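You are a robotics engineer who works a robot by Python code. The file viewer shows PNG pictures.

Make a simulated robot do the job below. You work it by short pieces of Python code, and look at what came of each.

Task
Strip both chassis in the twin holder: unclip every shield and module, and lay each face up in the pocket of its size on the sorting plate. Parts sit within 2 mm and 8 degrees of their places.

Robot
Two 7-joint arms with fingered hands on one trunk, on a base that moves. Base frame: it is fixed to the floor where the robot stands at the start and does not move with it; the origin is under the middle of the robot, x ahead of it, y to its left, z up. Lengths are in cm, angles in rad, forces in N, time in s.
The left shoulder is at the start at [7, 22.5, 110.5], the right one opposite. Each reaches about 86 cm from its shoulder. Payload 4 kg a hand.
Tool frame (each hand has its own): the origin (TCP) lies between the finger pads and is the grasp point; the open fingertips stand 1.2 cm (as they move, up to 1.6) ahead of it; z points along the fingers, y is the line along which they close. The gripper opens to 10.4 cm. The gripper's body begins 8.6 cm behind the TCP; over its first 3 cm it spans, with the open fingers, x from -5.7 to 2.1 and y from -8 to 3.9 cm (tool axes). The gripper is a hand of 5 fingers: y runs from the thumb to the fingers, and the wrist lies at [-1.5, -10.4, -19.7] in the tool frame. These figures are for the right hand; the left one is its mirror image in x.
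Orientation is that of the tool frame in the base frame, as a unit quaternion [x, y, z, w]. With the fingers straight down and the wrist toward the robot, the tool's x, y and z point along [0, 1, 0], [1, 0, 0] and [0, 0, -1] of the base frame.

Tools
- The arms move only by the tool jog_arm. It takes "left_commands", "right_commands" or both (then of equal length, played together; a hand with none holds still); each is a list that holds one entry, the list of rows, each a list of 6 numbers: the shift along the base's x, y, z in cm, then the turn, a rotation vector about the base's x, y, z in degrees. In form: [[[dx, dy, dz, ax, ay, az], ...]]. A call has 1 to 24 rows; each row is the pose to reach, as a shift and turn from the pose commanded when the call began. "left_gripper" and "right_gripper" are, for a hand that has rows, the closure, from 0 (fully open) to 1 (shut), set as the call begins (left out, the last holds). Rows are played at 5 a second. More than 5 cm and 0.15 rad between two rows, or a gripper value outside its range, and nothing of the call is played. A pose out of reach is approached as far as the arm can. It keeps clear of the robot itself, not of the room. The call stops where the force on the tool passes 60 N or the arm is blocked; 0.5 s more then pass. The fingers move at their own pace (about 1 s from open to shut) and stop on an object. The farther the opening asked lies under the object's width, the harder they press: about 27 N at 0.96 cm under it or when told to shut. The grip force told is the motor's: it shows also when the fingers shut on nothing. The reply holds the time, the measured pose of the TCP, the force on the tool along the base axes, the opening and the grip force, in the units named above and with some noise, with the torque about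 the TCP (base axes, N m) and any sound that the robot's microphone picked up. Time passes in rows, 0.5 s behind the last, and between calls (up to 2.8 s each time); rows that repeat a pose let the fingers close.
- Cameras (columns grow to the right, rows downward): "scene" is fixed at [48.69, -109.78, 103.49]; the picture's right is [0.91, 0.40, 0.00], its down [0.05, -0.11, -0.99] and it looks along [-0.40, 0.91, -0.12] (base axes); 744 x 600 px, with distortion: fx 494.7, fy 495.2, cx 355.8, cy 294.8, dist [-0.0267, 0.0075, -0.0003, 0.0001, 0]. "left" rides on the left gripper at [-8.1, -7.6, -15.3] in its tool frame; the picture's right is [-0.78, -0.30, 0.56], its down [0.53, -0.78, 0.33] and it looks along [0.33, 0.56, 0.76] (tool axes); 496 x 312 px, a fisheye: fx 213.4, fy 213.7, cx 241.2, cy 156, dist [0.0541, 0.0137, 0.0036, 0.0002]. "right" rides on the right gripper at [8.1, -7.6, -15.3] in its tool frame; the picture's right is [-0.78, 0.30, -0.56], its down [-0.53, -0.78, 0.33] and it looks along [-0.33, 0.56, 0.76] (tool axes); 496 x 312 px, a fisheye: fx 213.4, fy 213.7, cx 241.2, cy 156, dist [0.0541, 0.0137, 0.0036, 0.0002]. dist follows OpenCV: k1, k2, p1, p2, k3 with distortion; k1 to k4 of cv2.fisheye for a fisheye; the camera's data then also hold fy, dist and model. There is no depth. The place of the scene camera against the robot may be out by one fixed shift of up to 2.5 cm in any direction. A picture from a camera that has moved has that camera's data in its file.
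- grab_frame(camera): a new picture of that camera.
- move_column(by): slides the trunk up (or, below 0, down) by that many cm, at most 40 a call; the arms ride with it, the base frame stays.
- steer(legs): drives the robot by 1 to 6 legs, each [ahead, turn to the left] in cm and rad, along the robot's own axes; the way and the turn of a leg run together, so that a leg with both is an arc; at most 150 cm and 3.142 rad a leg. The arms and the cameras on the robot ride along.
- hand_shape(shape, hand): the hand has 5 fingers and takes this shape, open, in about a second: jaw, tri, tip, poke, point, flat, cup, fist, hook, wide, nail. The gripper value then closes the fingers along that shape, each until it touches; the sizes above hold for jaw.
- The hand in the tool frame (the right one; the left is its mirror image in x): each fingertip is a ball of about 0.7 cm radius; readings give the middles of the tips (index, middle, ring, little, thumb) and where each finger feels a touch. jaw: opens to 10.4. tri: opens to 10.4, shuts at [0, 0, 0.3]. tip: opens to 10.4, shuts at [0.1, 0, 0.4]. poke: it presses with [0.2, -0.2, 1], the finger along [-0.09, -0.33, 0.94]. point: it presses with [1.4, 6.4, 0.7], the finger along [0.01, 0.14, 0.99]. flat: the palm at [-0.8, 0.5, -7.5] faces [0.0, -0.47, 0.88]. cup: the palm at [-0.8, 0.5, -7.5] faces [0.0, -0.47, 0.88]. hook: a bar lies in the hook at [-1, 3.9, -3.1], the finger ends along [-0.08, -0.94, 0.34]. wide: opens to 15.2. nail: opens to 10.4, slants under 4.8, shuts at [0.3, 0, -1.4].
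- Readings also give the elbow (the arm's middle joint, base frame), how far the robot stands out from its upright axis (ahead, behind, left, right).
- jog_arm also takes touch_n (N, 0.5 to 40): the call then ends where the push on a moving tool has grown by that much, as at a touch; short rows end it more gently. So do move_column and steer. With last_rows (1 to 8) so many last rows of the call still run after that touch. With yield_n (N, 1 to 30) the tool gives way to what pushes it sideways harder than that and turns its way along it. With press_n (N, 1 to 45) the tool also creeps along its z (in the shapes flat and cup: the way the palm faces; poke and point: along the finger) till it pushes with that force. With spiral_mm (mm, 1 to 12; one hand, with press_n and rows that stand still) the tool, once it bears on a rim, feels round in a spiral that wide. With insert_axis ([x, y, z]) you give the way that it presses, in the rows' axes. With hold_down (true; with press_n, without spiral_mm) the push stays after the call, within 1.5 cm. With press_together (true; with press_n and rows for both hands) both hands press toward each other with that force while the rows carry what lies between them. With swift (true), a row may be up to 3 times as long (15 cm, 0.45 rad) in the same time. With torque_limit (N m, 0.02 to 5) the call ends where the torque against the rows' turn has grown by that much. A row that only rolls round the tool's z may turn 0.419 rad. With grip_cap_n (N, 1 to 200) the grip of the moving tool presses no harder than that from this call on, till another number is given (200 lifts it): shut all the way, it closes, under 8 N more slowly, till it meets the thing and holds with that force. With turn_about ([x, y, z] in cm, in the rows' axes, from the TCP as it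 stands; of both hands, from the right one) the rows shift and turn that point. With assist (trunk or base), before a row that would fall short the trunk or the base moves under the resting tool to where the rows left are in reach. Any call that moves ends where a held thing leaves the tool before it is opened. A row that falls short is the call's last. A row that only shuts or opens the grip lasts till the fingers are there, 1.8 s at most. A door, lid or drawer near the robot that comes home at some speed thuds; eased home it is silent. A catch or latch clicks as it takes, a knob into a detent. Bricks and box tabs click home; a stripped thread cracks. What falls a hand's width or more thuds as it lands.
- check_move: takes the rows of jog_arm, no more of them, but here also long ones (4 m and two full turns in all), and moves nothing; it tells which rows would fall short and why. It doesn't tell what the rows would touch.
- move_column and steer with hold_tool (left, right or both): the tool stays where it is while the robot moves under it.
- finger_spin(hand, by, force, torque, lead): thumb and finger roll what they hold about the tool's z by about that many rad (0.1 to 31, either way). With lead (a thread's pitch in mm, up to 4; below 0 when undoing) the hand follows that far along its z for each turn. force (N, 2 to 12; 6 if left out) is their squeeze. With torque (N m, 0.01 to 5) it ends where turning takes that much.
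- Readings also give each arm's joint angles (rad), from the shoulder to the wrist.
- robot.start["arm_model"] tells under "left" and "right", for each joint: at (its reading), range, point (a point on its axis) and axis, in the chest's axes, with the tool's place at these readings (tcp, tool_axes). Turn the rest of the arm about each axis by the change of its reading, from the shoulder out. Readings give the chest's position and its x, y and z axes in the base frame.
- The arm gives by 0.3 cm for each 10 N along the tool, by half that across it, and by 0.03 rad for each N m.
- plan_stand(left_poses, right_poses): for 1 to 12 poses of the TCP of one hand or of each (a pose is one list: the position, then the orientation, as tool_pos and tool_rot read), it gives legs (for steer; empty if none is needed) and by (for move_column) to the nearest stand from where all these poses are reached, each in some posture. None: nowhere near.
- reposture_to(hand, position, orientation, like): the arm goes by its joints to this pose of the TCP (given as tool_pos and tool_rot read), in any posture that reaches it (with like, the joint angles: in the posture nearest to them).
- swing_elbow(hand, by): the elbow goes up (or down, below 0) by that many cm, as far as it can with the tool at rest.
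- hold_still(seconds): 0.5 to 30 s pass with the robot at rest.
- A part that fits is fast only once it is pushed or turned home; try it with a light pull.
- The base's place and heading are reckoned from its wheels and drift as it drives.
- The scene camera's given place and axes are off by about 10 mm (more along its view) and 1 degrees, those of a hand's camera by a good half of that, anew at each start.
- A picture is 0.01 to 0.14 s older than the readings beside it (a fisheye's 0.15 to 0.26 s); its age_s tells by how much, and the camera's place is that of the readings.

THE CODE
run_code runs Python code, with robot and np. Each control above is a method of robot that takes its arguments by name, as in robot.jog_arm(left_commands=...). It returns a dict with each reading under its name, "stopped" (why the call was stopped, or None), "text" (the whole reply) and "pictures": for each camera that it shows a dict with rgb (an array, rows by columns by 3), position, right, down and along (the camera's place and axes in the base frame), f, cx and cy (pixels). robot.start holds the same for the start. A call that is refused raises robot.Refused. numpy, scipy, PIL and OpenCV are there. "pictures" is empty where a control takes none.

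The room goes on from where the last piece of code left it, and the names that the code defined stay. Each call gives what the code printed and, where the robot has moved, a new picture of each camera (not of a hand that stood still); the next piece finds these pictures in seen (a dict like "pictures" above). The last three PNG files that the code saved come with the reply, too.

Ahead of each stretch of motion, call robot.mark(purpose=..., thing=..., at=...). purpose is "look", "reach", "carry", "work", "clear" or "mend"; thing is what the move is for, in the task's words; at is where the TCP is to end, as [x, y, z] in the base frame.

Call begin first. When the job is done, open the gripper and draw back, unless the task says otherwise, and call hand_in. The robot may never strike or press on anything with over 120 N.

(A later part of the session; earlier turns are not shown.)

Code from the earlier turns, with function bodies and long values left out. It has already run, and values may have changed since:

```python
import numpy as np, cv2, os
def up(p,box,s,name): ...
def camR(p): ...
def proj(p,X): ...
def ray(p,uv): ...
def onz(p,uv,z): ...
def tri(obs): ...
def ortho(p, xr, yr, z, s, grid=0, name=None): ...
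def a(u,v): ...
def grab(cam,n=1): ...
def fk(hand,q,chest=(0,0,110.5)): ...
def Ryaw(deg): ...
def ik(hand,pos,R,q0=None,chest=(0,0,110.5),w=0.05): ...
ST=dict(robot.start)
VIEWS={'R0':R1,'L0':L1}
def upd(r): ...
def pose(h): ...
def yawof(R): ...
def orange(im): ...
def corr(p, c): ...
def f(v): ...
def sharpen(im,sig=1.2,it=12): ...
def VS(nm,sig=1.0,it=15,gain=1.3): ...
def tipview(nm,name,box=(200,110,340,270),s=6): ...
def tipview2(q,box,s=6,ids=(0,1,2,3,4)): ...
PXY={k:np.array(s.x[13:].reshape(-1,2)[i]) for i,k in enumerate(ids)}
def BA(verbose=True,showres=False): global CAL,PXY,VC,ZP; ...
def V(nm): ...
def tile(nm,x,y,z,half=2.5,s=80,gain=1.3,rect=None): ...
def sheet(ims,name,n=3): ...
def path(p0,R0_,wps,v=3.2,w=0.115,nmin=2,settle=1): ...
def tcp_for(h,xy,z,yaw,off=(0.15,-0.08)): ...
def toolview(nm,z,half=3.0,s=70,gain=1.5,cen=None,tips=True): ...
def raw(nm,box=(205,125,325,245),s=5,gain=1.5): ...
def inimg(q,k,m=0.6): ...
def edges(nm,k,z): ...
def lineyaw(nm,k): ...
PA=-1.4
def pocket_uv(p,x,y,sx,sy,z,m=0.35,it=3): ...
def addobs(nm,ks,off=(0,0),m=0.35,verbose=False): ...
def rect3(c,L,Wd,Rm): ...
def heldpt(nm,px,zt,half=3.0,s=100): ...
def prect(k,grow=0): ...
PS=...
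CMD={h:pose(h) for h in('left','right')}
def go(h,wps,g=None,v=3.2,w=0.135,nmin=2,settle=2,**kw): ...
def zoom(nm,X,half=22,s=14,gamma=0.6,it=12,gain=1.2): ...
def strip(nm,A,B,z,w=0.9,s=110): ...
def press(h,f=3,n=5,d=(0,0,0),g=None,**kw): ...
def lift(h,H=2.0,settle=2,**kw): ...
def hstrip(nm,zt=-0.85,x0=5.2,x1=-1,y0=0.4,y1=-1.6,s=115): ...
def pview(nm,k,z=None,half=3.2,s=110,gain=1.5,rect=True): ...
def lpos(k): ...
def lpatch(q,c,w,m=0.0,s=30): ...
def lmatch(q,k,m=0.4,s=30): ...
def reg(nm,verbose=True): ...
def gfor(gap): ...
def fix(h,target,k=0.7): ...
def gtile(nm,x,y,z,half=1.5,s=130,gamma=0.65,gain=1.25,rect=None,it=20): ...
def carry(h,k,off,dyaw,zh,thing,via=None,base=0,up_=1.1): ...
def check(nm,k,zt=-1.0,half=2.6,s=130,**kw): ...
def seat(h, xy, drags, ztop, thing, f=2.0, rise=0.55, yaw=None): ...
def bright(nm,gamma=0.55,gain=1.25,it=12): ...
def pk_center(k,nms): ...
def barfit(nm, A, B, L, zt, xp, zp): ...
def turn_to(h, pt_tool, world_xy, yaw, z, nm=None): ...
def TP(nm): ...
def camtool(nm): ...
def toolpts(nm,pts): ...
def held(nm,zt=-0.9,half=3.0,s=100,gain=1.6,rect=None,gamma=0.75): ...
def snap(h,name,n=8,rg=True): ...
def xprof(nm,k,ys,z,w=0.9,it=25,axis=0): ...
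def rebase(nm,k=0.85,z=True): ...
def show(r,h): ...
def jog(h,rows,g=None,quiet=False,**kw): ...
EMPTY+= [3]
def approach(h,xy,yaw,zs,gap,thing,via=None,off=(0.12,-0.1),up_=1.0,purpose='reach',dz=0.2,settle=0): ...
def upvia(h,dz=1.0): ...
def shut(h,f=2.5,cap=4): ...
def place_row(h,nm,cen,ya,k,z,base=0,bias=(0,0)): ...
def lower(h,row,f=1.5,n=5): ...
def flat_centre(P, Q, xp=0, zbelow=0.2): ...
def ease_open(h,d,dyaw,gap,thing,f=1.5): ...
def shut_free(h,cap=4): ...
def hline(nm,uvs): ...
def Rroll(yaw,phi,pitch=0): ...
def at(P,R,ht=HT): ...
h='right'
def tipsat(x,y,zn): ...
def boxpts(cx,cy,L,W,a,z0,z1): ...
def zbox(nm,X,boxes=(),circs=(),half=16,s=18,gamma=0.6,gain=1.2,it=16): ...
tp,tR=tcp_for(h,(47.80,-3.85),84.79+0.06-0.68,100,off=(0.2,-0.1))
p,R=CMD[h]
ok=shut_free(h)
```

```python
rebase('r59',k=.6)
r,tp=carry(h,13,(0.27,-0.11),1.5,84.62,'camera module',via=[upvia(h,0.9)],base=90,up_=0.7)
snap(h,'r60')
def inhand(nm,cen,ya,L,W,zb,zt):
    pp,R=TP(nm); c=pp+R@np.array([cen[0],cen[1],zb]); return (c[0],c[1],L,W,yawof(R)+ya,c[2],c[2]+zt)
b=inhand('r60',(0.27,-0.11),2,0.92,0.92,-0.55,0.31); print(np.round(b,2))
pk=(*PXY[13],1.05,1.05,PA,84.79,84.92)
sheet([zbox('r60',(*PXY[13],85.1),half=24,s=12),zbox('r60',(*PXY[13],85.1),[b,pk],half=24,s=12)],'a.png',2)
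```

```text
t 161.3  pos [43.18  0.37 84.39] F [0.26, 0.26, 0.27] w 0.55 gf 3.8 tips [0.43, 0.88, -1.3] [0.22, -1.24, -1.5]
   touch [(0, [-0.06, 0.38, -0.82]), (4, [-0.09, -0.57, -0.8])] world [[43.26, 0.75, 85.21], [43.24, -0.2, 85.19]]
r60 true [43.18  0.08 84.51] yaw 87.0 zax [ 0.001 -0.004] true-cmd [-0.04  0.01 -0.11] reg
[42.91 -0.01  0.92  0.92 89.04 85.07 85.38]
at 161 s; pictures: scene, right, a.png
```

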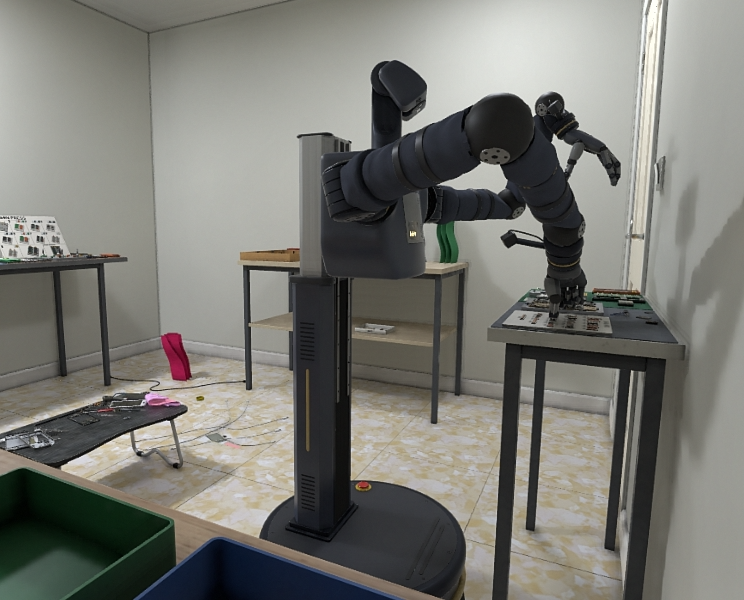

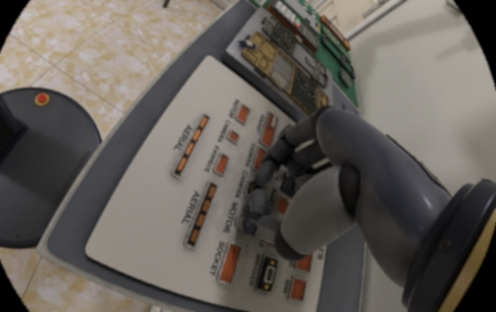

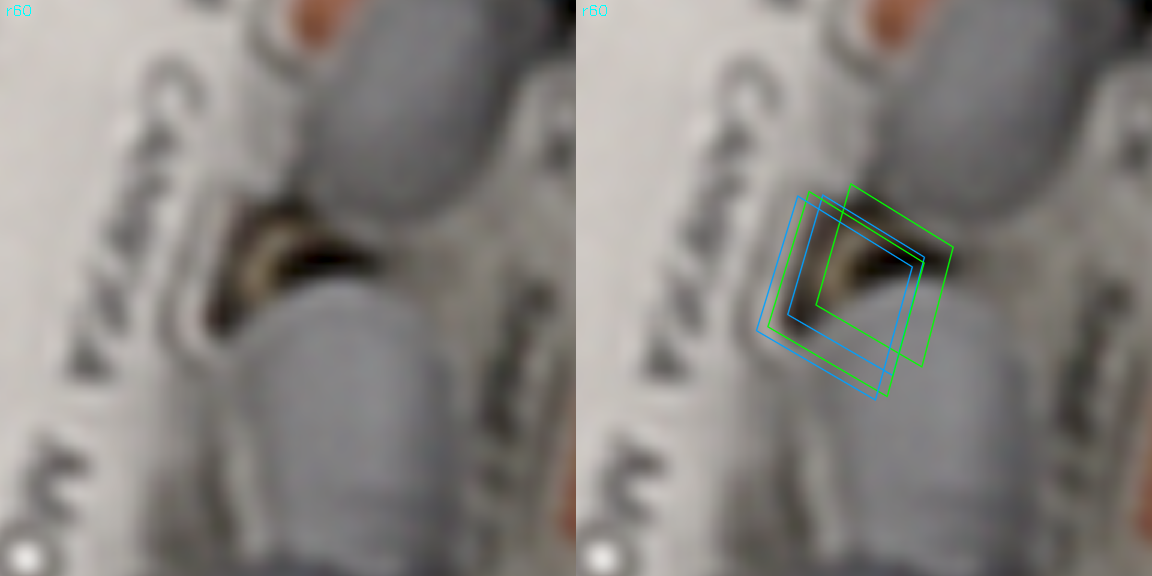

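```python
row=place_row(h,'r60',(0.25,-0.13,-0.6),2,13,84.33,base=90)
r=lower(h,row)
snap(h,'r61')
b=(*PXY[13],0.92,0.92,PA,84.79,85.1)
sheet([zbox('r61',(*PXY[13],85.1),half=24,s=12),zbox('r61',(*PXY[13],85.1),[b],half=24,s=12)],'a.png',2)
print(toolpts('r61',[(0.25,-0.13,-0.55)]))
```

```text
row [ 0.02  0.   -0.18  0.    0.   -0.44]
t 163.3  pos [43.3   0.3  84.33] F [-0.84, 0.76, 1.4] w 0.57 gf 4.3 tips [0.38, 0.93, -1.34] [0.22, -1.24, -1.5]
   touch [(0, [-0.07, 0.4, -0.78]), (4, [-0.07, -0.59, -0.81])] world [[43.39, 0.7, 85.11], [43.34, -0.29, 85.14]]
r61 true [43.27  0.08 84.4 ] yaw 86.6 zax [ 0.001 -0.004] true-cmd [0.03 0.01 0.11] reg
[array([43.01, -0.03, 84.95])]
at 163 s; pictures: scene, a.png
```

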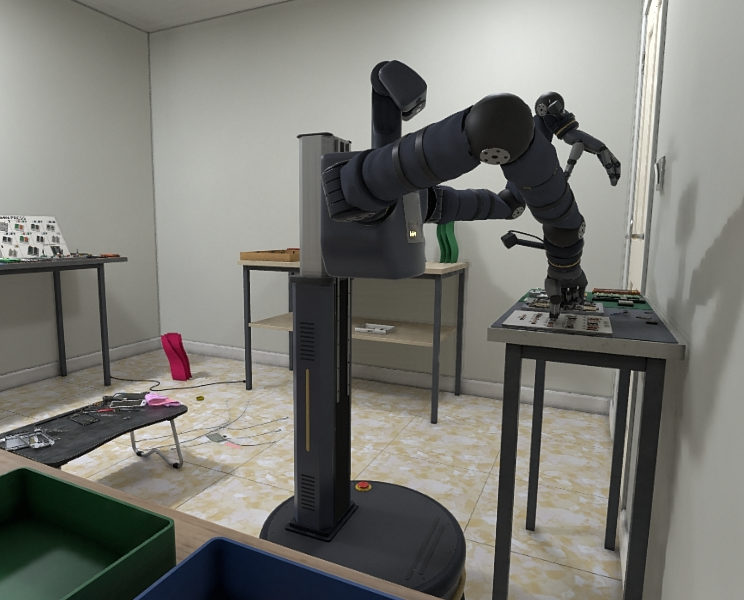

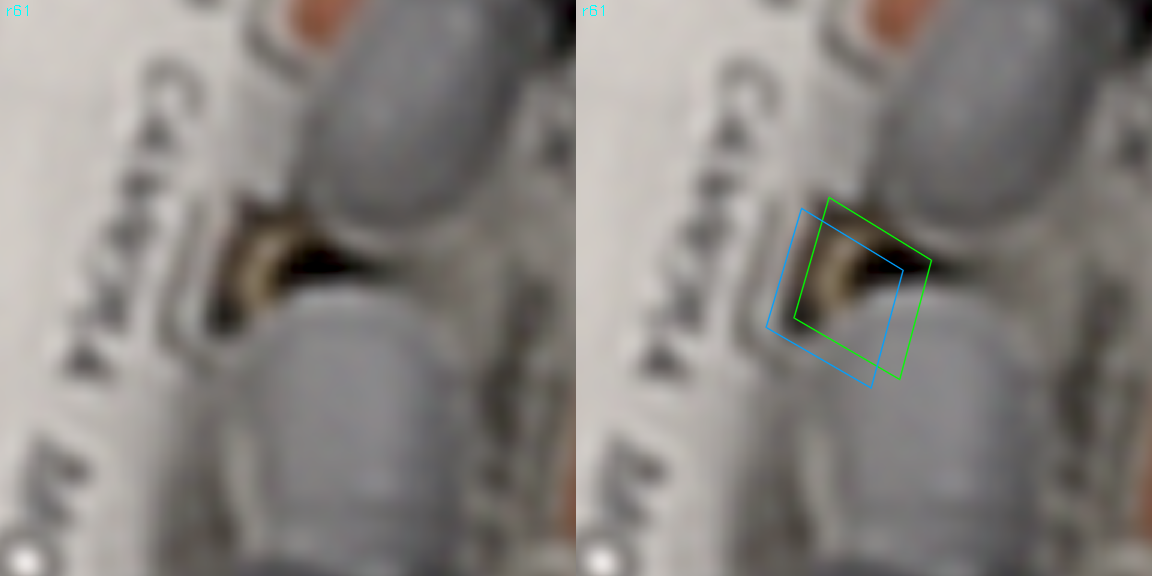

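```python
robot.mark(purpose='work',thing='camera module',at=[43.18,0.1,84.25])
row=np.array([-0.09,0.03,0,0,0,0])
r=jog(h,[row*.5]+[row]*4,press_n=1.5)
snap(h,'r62')
sheet([zbox('r62',(*PXY[13],85.1),half=24,s=12),zbox('r62',(*PXY[13],85.1),[b],half=24,s=12)],'a.png',2)
print(toolpts('r62',[(0.25,-0.13,-0.55)]))
```

```text
t 164.5  pos [43.27  0.3  84.29] F [0.53, 0.46, 0.92] w 0.57 gf 3.8 tips [0.48, 0.92, -1.26] [0.22, -1.24, -1.5]
   touch [(0, [0.0, 0.48, -0.83]), (4, [0.07, -0.59, -0.93])] world [[43.3, 0.78, 85.12], [43.17, -0.28, 85.22]]
r62 true [43.23  0.1  84.34] yaw 86.6 zax [ 0.    -0.003] true-cmd [0.09 0.   0.1 ] reg
[array([42.98, -0.01, 84.9 ])]
at 165 s; pictures: scene, a.png
```

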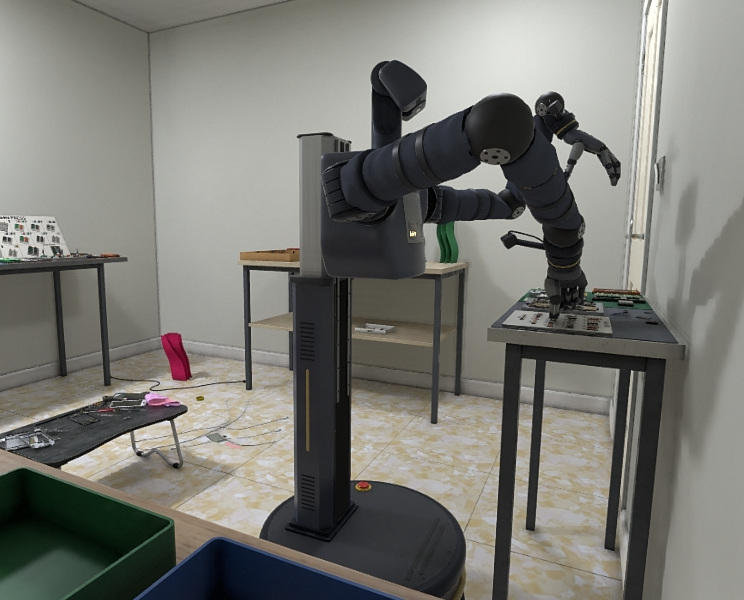

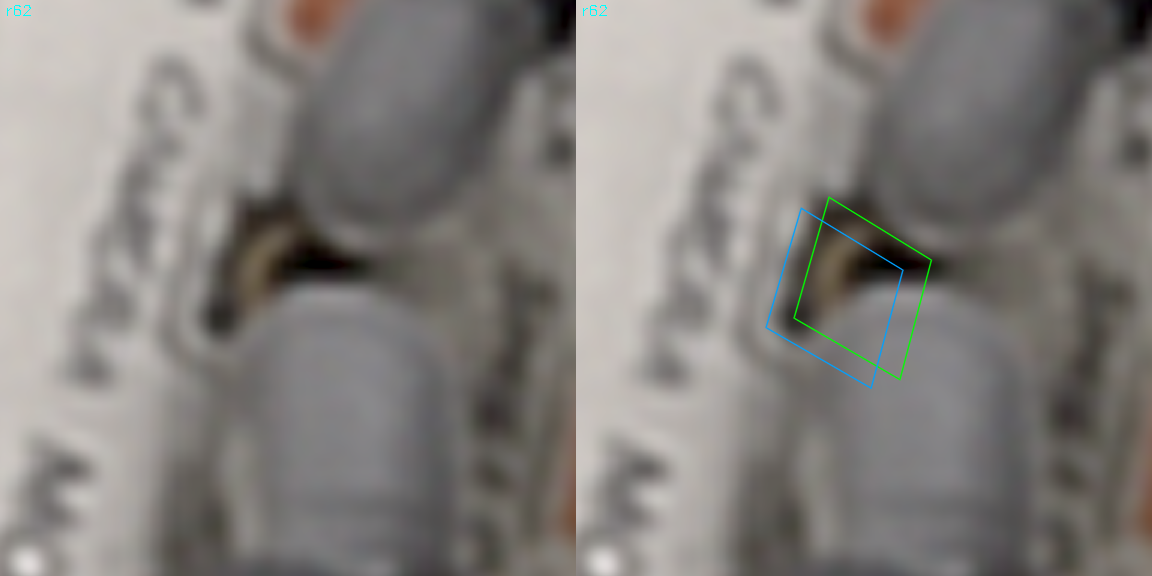

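```python
r=ease_open(h,(0,0),0,1.7,'camera module')
snap(h,'r63')
sheet([zbox('r63',(*PXY[13],85.1),half=24,s=12),zbox('r63',(*PXY[13],85.1),[b],half=24,s=12)],'a.png',2)
```

```text
t 166.0  pos [43.36  0.15 84.36] F [0.07, -0.01, 0.41] w 1.55 gf 0.1 tips [0.33, 1.55, -1.36] [0.22, -1.51, -1.5]
r63 true [43.23  0.12 84.27] yaw 86.6 zax [ 0.001 -0.003] true-cmd [0.08 0.02 0.03] reg
at 166 s; pictures: scene, right, a.png
```

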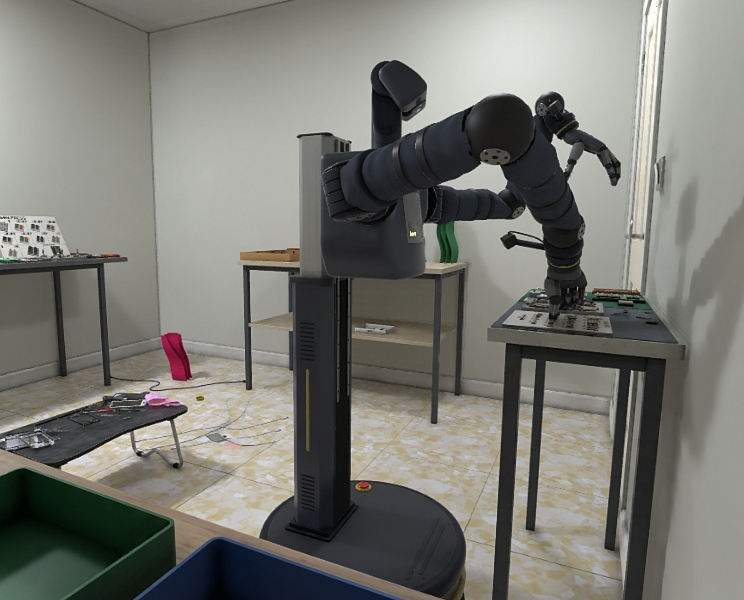

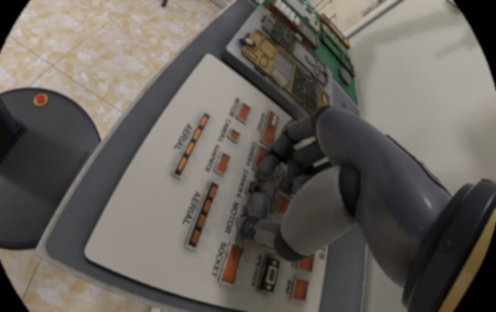

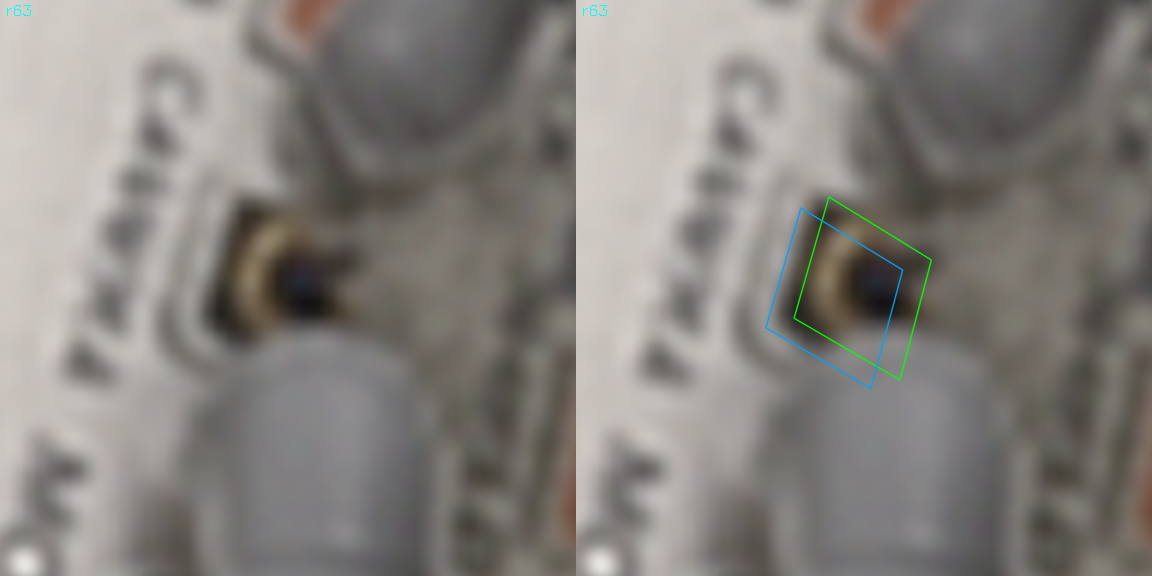

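```python
EMPTY.remove(13)
X=np.array([43.13,7.65,85.1])
c=[]
for nm in VIEWS:
    if nm[0]!='r' or nm not in VC: continue
    q=V(nm); d=X-q['position']; uv=proj(q,X)
    c.append((np.linalg.norm(d),nm,np.round(uv),np.round(np.degrees(np.arctan2(-d[1],-d[0]))),np.round(np.degrees(np.arcsin(-d[2]/np.linalg.norm(d))))))
c.sort(key=lambda x:x[0])
for e in c[:40]: print(np.round(e[0],1),*e[1:])
```

```text
12.8 r38 [117. 242.] 88.0 86.0
12.9 r37 [117. 242.] 91.0 86.0
12.9 r36 [116. 242.] 91.0 87.0
13.2 r19 [ 52. 203.] -138.0 75.0
13.2 r35 [117. 238.] 110.0 87.0
13.8 r13 [161. 250.] 148.0 76.0
14.3 r42 [ 59. 136.] -126.0 64.0
14.5 r12 [154. 255.] 141.0 77.0
14.5 r41 [ 63. 130.] -127.0 63.0
14.6 r15 [118. 217.] -131.0 84.0
14.8 r20 [ 56. 209.] -136.0 77.0
15.1 r40 [ 66. 127.] -128.0 63.0
15.3 r22 [233. 228.] 116.0 57.0
15.3 r23 [234. 228.] 116.0 57.0
15.4 r8 [224. 291.] 86.0 58.0
15.5 r24 [235. 229.] 115.0 57.0
15.6 r21 [232. 228.] 117.0 58.0
16.0 r7 [220. 292.] 82.0 58.0
16.9 r31 [136.  75.] -163.0 50.0
17.0 r30 [136.  76.] -163.0 50.0
17.8 r5 [250. 149.] -114.0 46.0
17.9 r29 [151.  69.] -160.0 47.0
17.9 r27 [133.  86.] -162.0 52.0
17.9 r9 [205. 284.] 86.0 63.0
18.0 r11 [205. 297.] 81.0 61.0
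18.1 r45 [235. 124.] -114.0 45.0
18.2 r46 [235. 123.] -114.0 45.0
18.5 r28 [153.  73.] -160.0 48.0
18.7 r18 [119. 104.] -167.0 58.0
18.7 r17 [198.  80.] 179.0 43.0
18.8 r44 [235. 124.] -112.0 45.0
18.9 r16 [189.  87.] 177.0 46.0
18.9 r32 [210.  90.] 175.0 44.0
19.1 r33 [212.  87.] 175.0 43.0
19.2 r6 [237. 158.] -114.0 50.0
19.3 r39 [189. 461.] -7.0 39.0
19.6 r25 [189.  63.] -95.0 41.0
19.8 r3 [234. 159.] -114.0 51.0
20.8 r26 [181.  76.] -95.0 45.0
21.5 r63 [273. 121.] -120.0 37.0
at 166 s; pictures: none, as the robot has not moved
```

```python
nms=['r38','r19','r13','r42','r22','r8','r31','r17']
sheet([gtile(nm,43.13,7.4,85.1,half=1.6,s=115,gamma=0.8,gain=1.15,it=25) for nm in nms],'a.png',4)
nms=['r45','r46','r5','r21','r24','r7','r25','r63']
sheet([gtile(nm,43.13,7.4,85.1,half=1.6,s=115,gamma=0.8,gain=1.15,it=25) for nm in nms],'b.png',4)
```

```text
at 166 s; pictures: a.png, b.png
```

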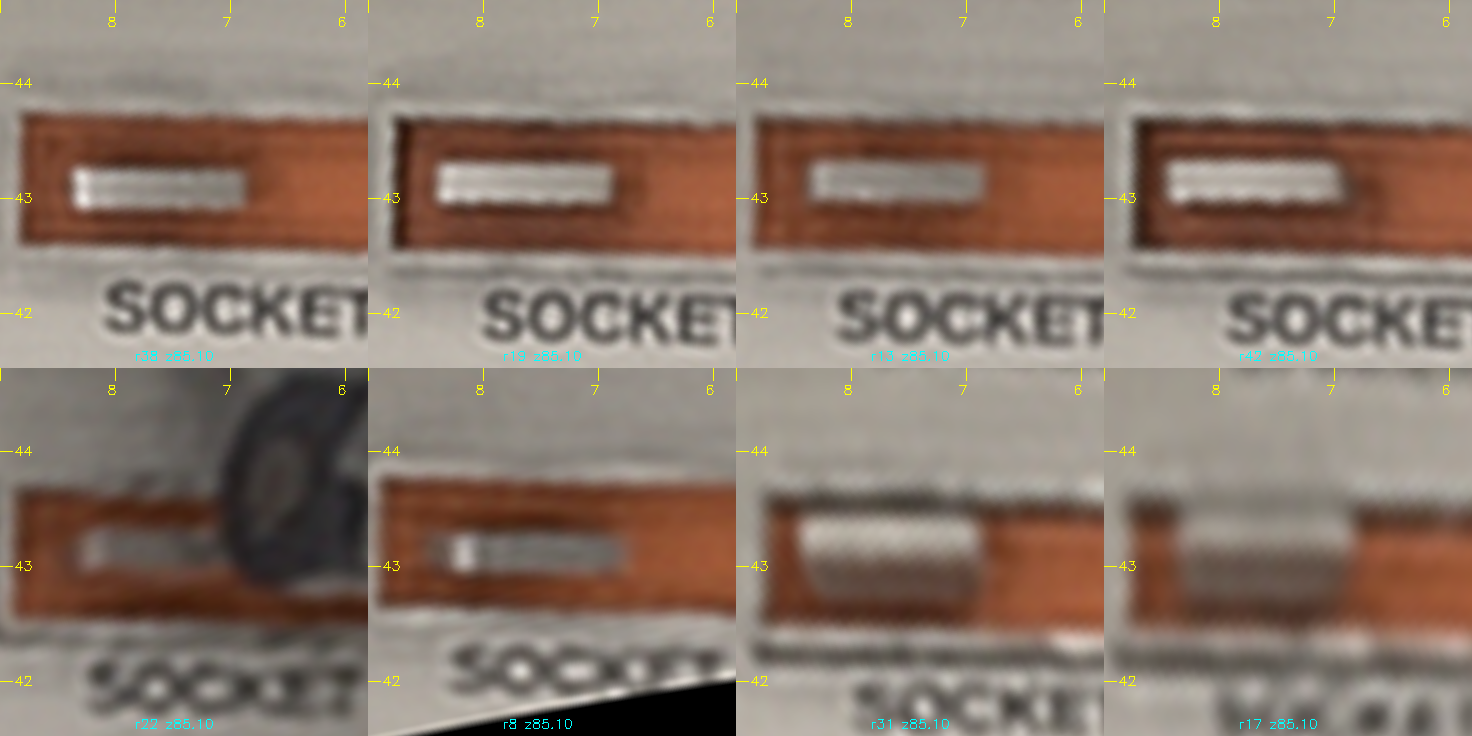

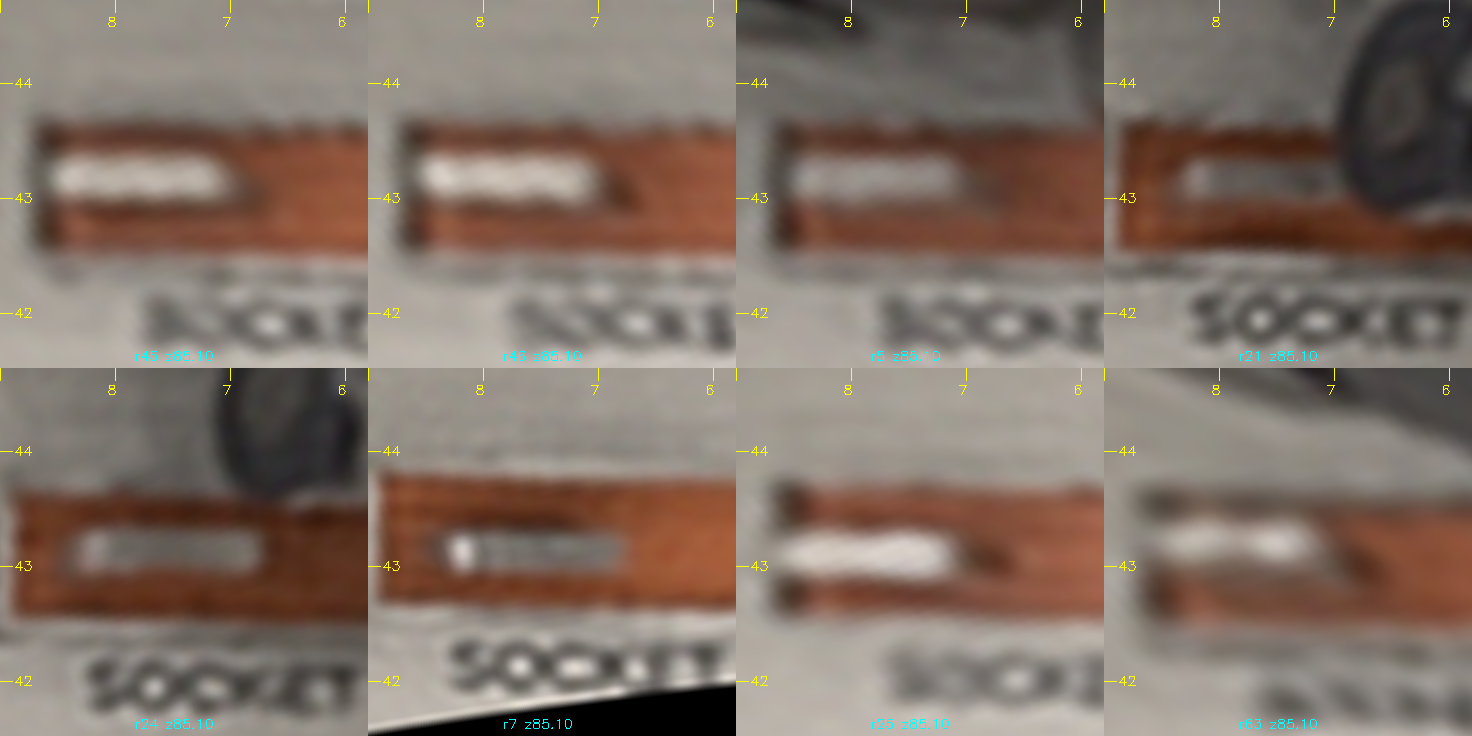

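```python
def vplane(nm,P0,u,Lh,z0,z1,s=150,gamma=0.7,gain=1.2,it=25):
    q=V(nm); im=(np.clip((sharpen(q['rgb'],1.0,it)/255.)**gamma*gain,0,1)*255).astype(np.uint8)
    a=(np.arange(int(2*Lh*s))+.5)/s-Lh; zs=z1-(np.arange(int((z1-z0)*s))+.5)/s
    A,Z=np.meshgrid(a,zs); P=np.stack([P0[0]+A*u[0],P0[1]+A*u[1],Z],-1)
    uv=proj(q,P).astype(np.float32); o=cv2.remap(im,uv[...,0],uv[...,1],cv2.INTER_CUBIC)
    for z in (84.79,85.35): cv2.line(o,(0,int((z1-z)*s)),(25,int((z1-z)*s)),(0,255,0),1)
    cv2.putText(o,nm,(5,14),0,.5,(0,255,255),1); return o
sheet([vplane(nm,(42.93,7.6),(0,-1),1.2,84.3,86.0) for nm in ['r30','r31','r16','r17','r27','r29','r32','r33','r18','r28','r13','r12']],'a.png',4)
sheet([vplane(nm,(43.28,7.6),(0,1),1.2,84.3,86.0) for nm in ['r7','r8','r9','r11']],'b.png',4)
```

```text
at 166 s; pictures: a.png, b.png
```

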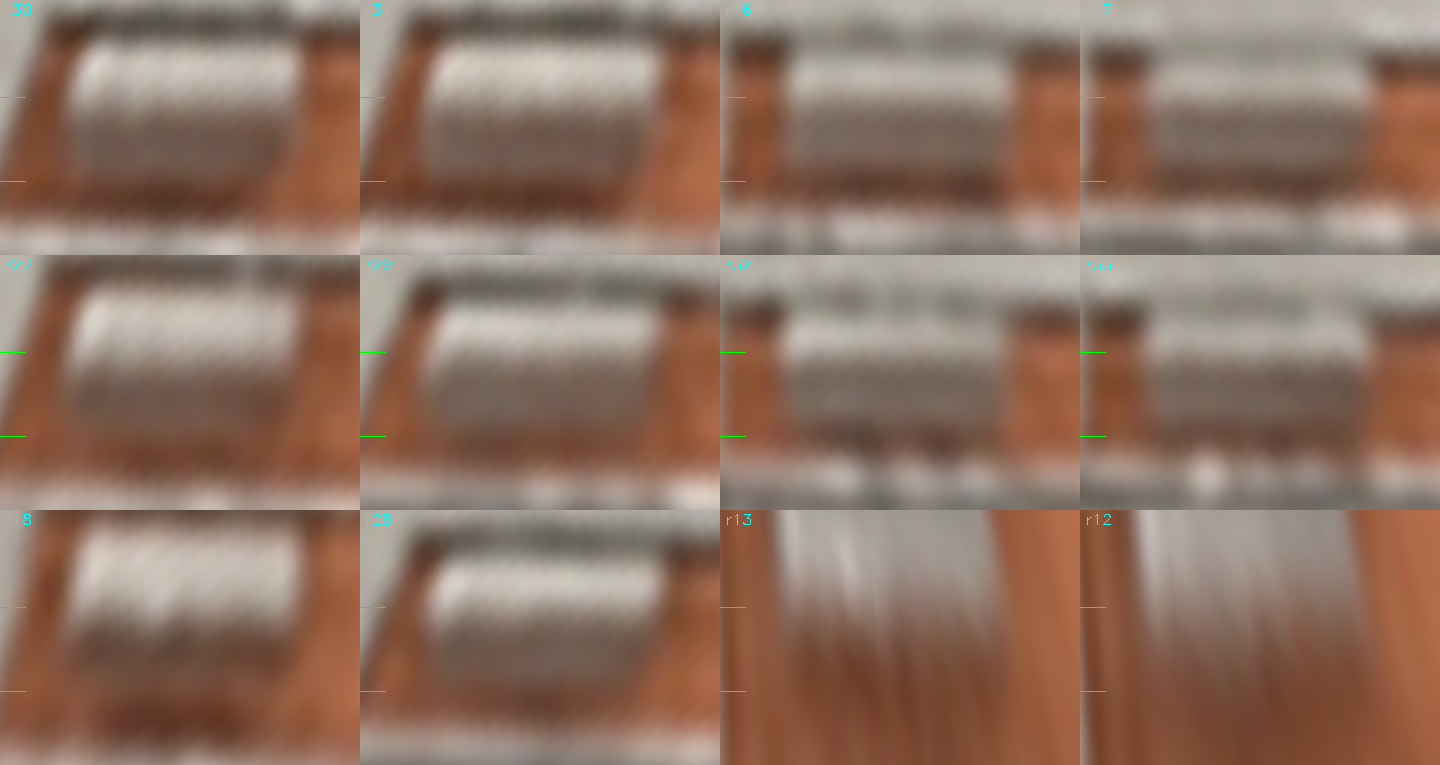

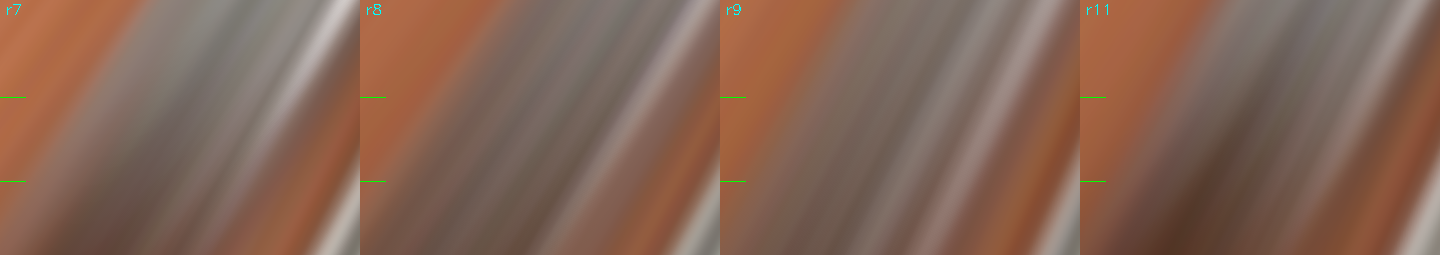

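```python
rebase('r63')
r=approach(h,(43.05,7.62),-1.4,85.02,1.0,'earpiece',via=[upvia(h,1.2)],off=(0.22,-0.05),up_=1.1,dz=0.0,settle=2)
snap(h,'r64'); show(r,h)
print(toolpts('r64',[VIEWS['r64']['tips'][0],VIEWS['r64']['tips'][4]]))
be=(43.10,7.62,0.33,1.43,PA,84.79,85.34)
sheet([zbox('r64',(43.1,7.6,85.1),half=24,s=12),zbox('r64',(43.1,7.6,85.1),[be],half=24,s=12)],'a.png',2)
```

```text
r64 true [43.22  7.47 84.45] yaw -1.1 zax [0.001 0.001] true-cmd [0.13 0.07 0.11] reg
t 169.8  pos [43.18  7.63 84.34] F [-0.46, -0.04, -0.01] w 0.97 gf 0.1 tips [0.28, 1.23, -1.25] [0.16, -1.28, -1.53]
[array([44.45,  7.72, 85.7 ]), array([41.94,  7.65, 85.98])]
at 170 s; pictures: scene, right, a.png
```

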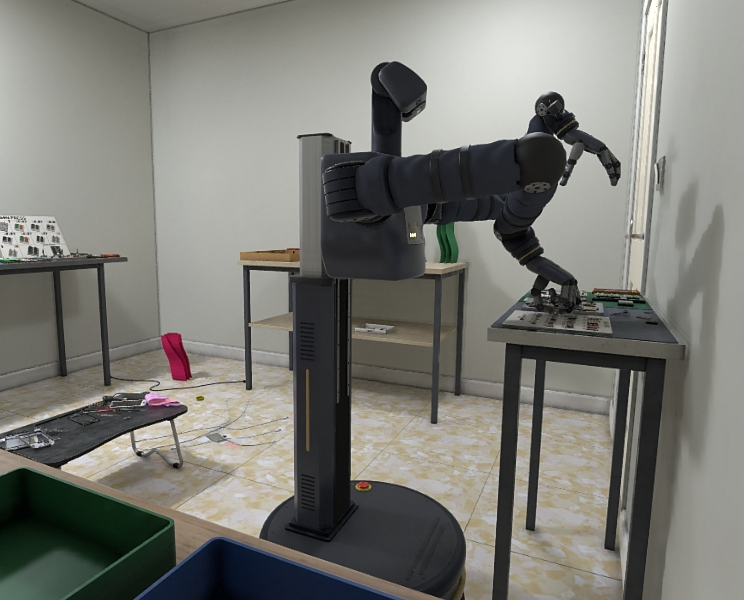

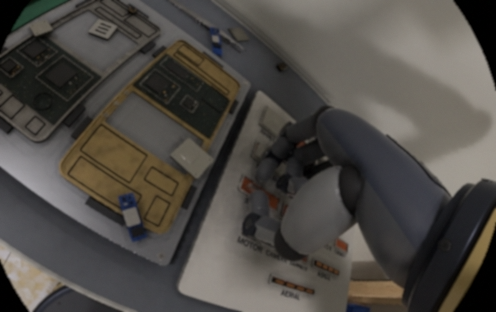

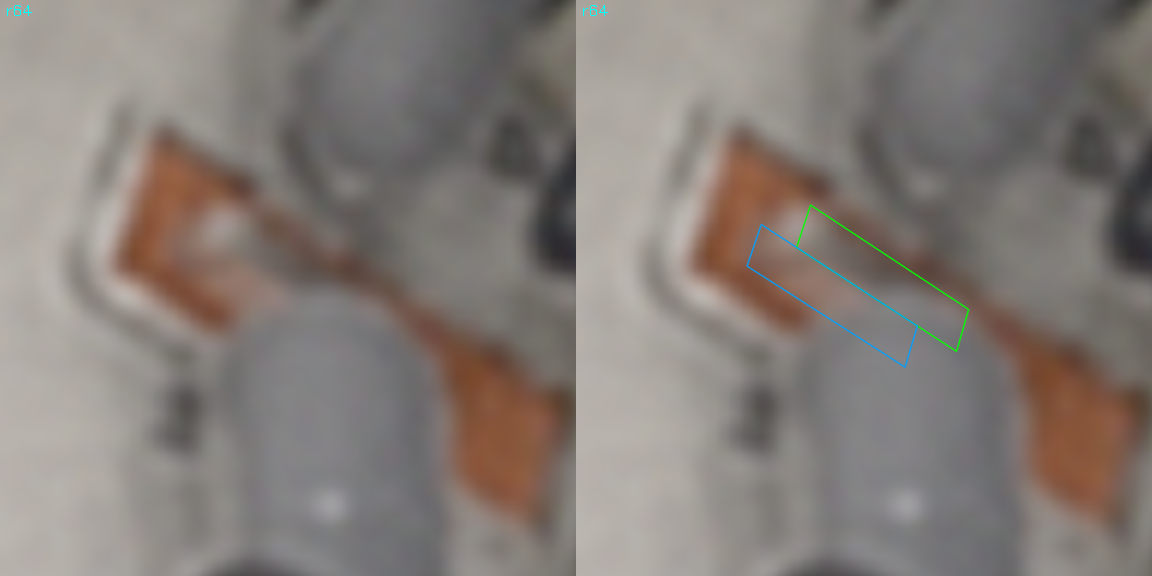

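```python
robot.mark(purpose='work',thing='earpiece',at=[42.35,7.4,84.45])
rows=[[-x,-0.06,0.03,0,0,0] for x in (0.3,0.5,0.65,0.78,0.86,0.86,0.86)]
r=jog(h,rows)
snap(h,'r65')
print(toolpts('r65',[VIEWS['r65']['tips'][0],VIEWS['r65']['tips'][4]]))
sheet([zbox('r65',(42.8,7.6,85.1),half=24,s=12),zbox('r65',(42.8,7.6,85.1),[be],half=24,s=12)],'a.png',2)
```

```text
t 171.3  pos [42.38  7.59 84.47] F [0.05, 0.23, -0.39] w 0.97 gf 0.1 tips [0.28, 1.23, -1.25] [0.16, -1.28, -1.53]
r65 true [42.39  7.53 84.66] yaw -1.1 zax [ 0.002 -0.   ] true-cmd [0.16 0.2  0.29] reg
[array([43.62,  7.79, 85.92]), array([41.11,  7.72, 86.19])]
at 171 s; pictures: scene, right, a.png
```

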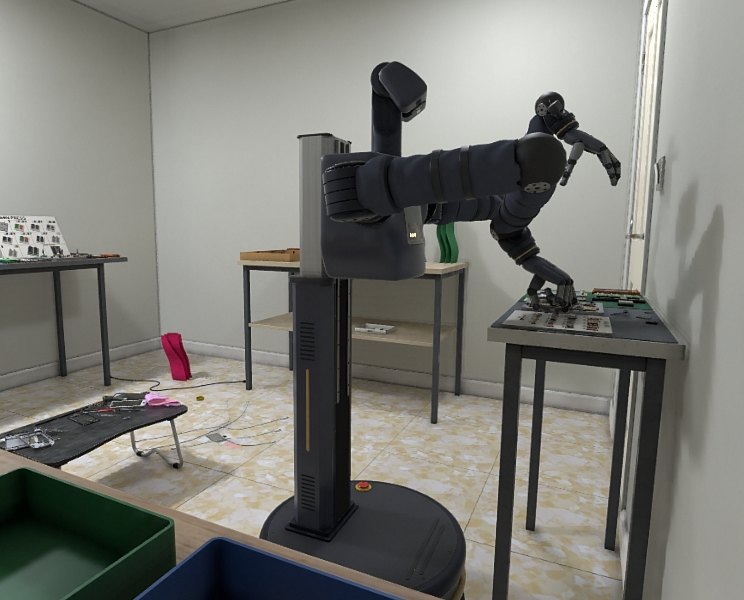

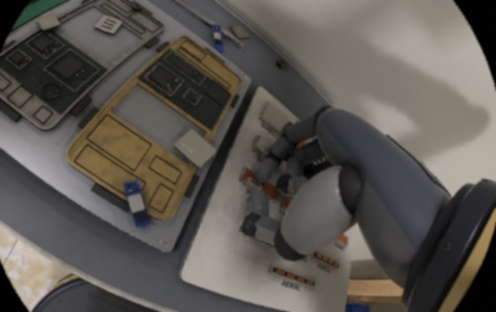

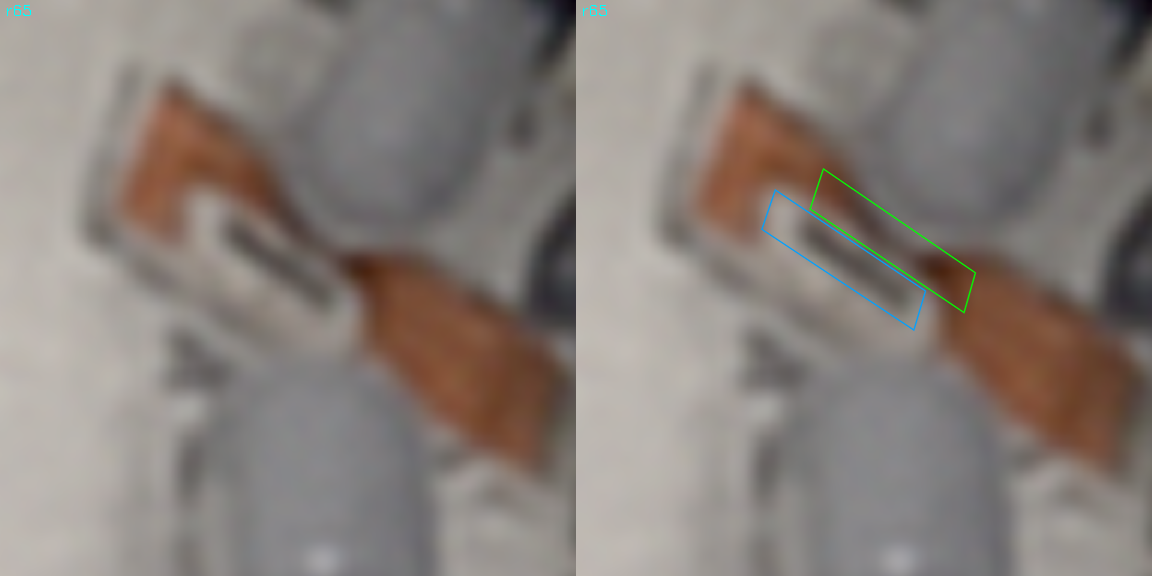

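```python
sheet([gtile('r65',42.8,7.5,85.2,half=1.6,s=150,gamma=0.75,gain=1.3),gtile('r65',42.8,7.5,84.88,half=1.6,s=150,gamma=0.75,gain=1.3,rect=[prect(11)]),gtile('r64',42.8,7.5,84.88,half=1.6,s=150,gamma=0.75,gain=1.3,rect=[prect(11)])],'a.png',3)
print(PXY[11],PS[11],PXY[18],PS[18])
```

```text
[43.1  6.8] (1.1, 4.0) [39.68365291  0.58309807] (0.66, 1.51)
at 171 s; pictures: a.png
```

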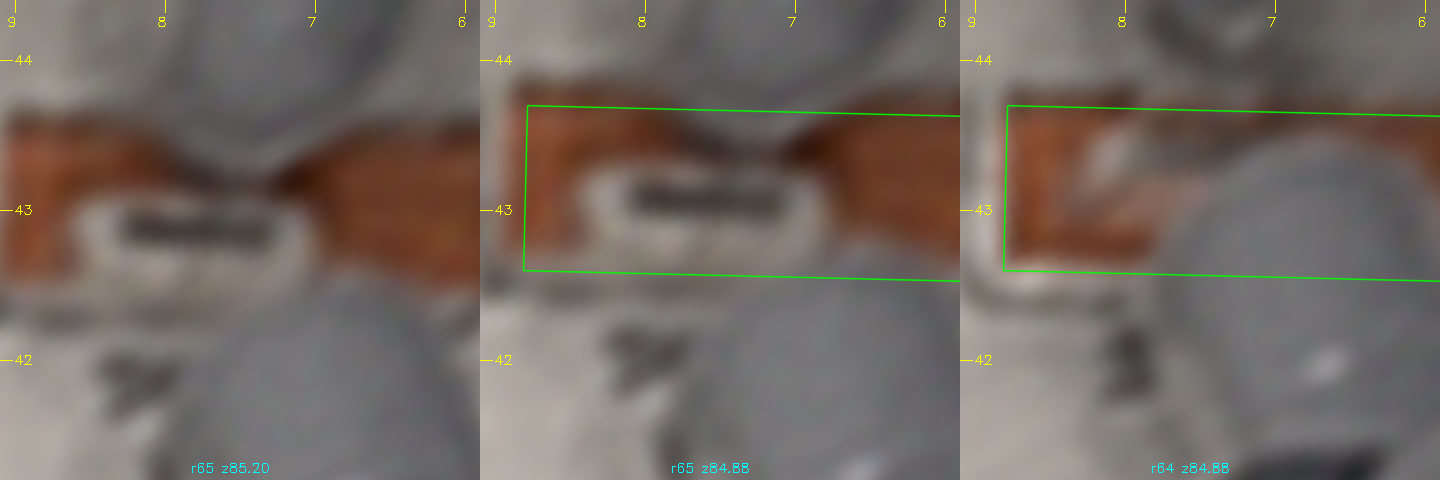

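```python
robot.mark(purpose='reach',thing='earpiece',at=[43.1,7.5,84.3])
rows=[[x,0.08,-0.03,0,0,0] for x in (0.3,0.5,0.63,0.74,0.74,0.74)]
r=jog(h,rows,g=0.96)
snap(h,'r66')
print(toolpts('r66',[VIEWS['r66']['tips'][0],VIEWS['r66']['tips'][4]]))
be=(42.9,7.63,0.56,1.43,PA,84.79,85.12)
sheet([zbox('r66',(42.8,7.6,85.1),half=24,s=12),zbox('r66',(42.8,7.6,85.1),[be,(*PXY[11],1.1,4.0,PA,84.79,84.92)],half=24,s=12)],'a.png',2)
```

```text
t 172.9  pos [43.07  7.59 84.42] F [-0.11, -0.05, 0.23] w 0.43 gf 0.0 tips [0.38, 1.09, -1.23] [0.25, -0.93, -1.51]
r66 true [43.06  7.38 84.38] yaw -1.1 zax [0.001 0.001] true-cmd [ 0.09 -0.04  0.04] reg
[array([44.16,  7.74, 85.61]), array([42.13,  7.65, 85.89])]
at 173 s; pictures: scene, right, a.png
```

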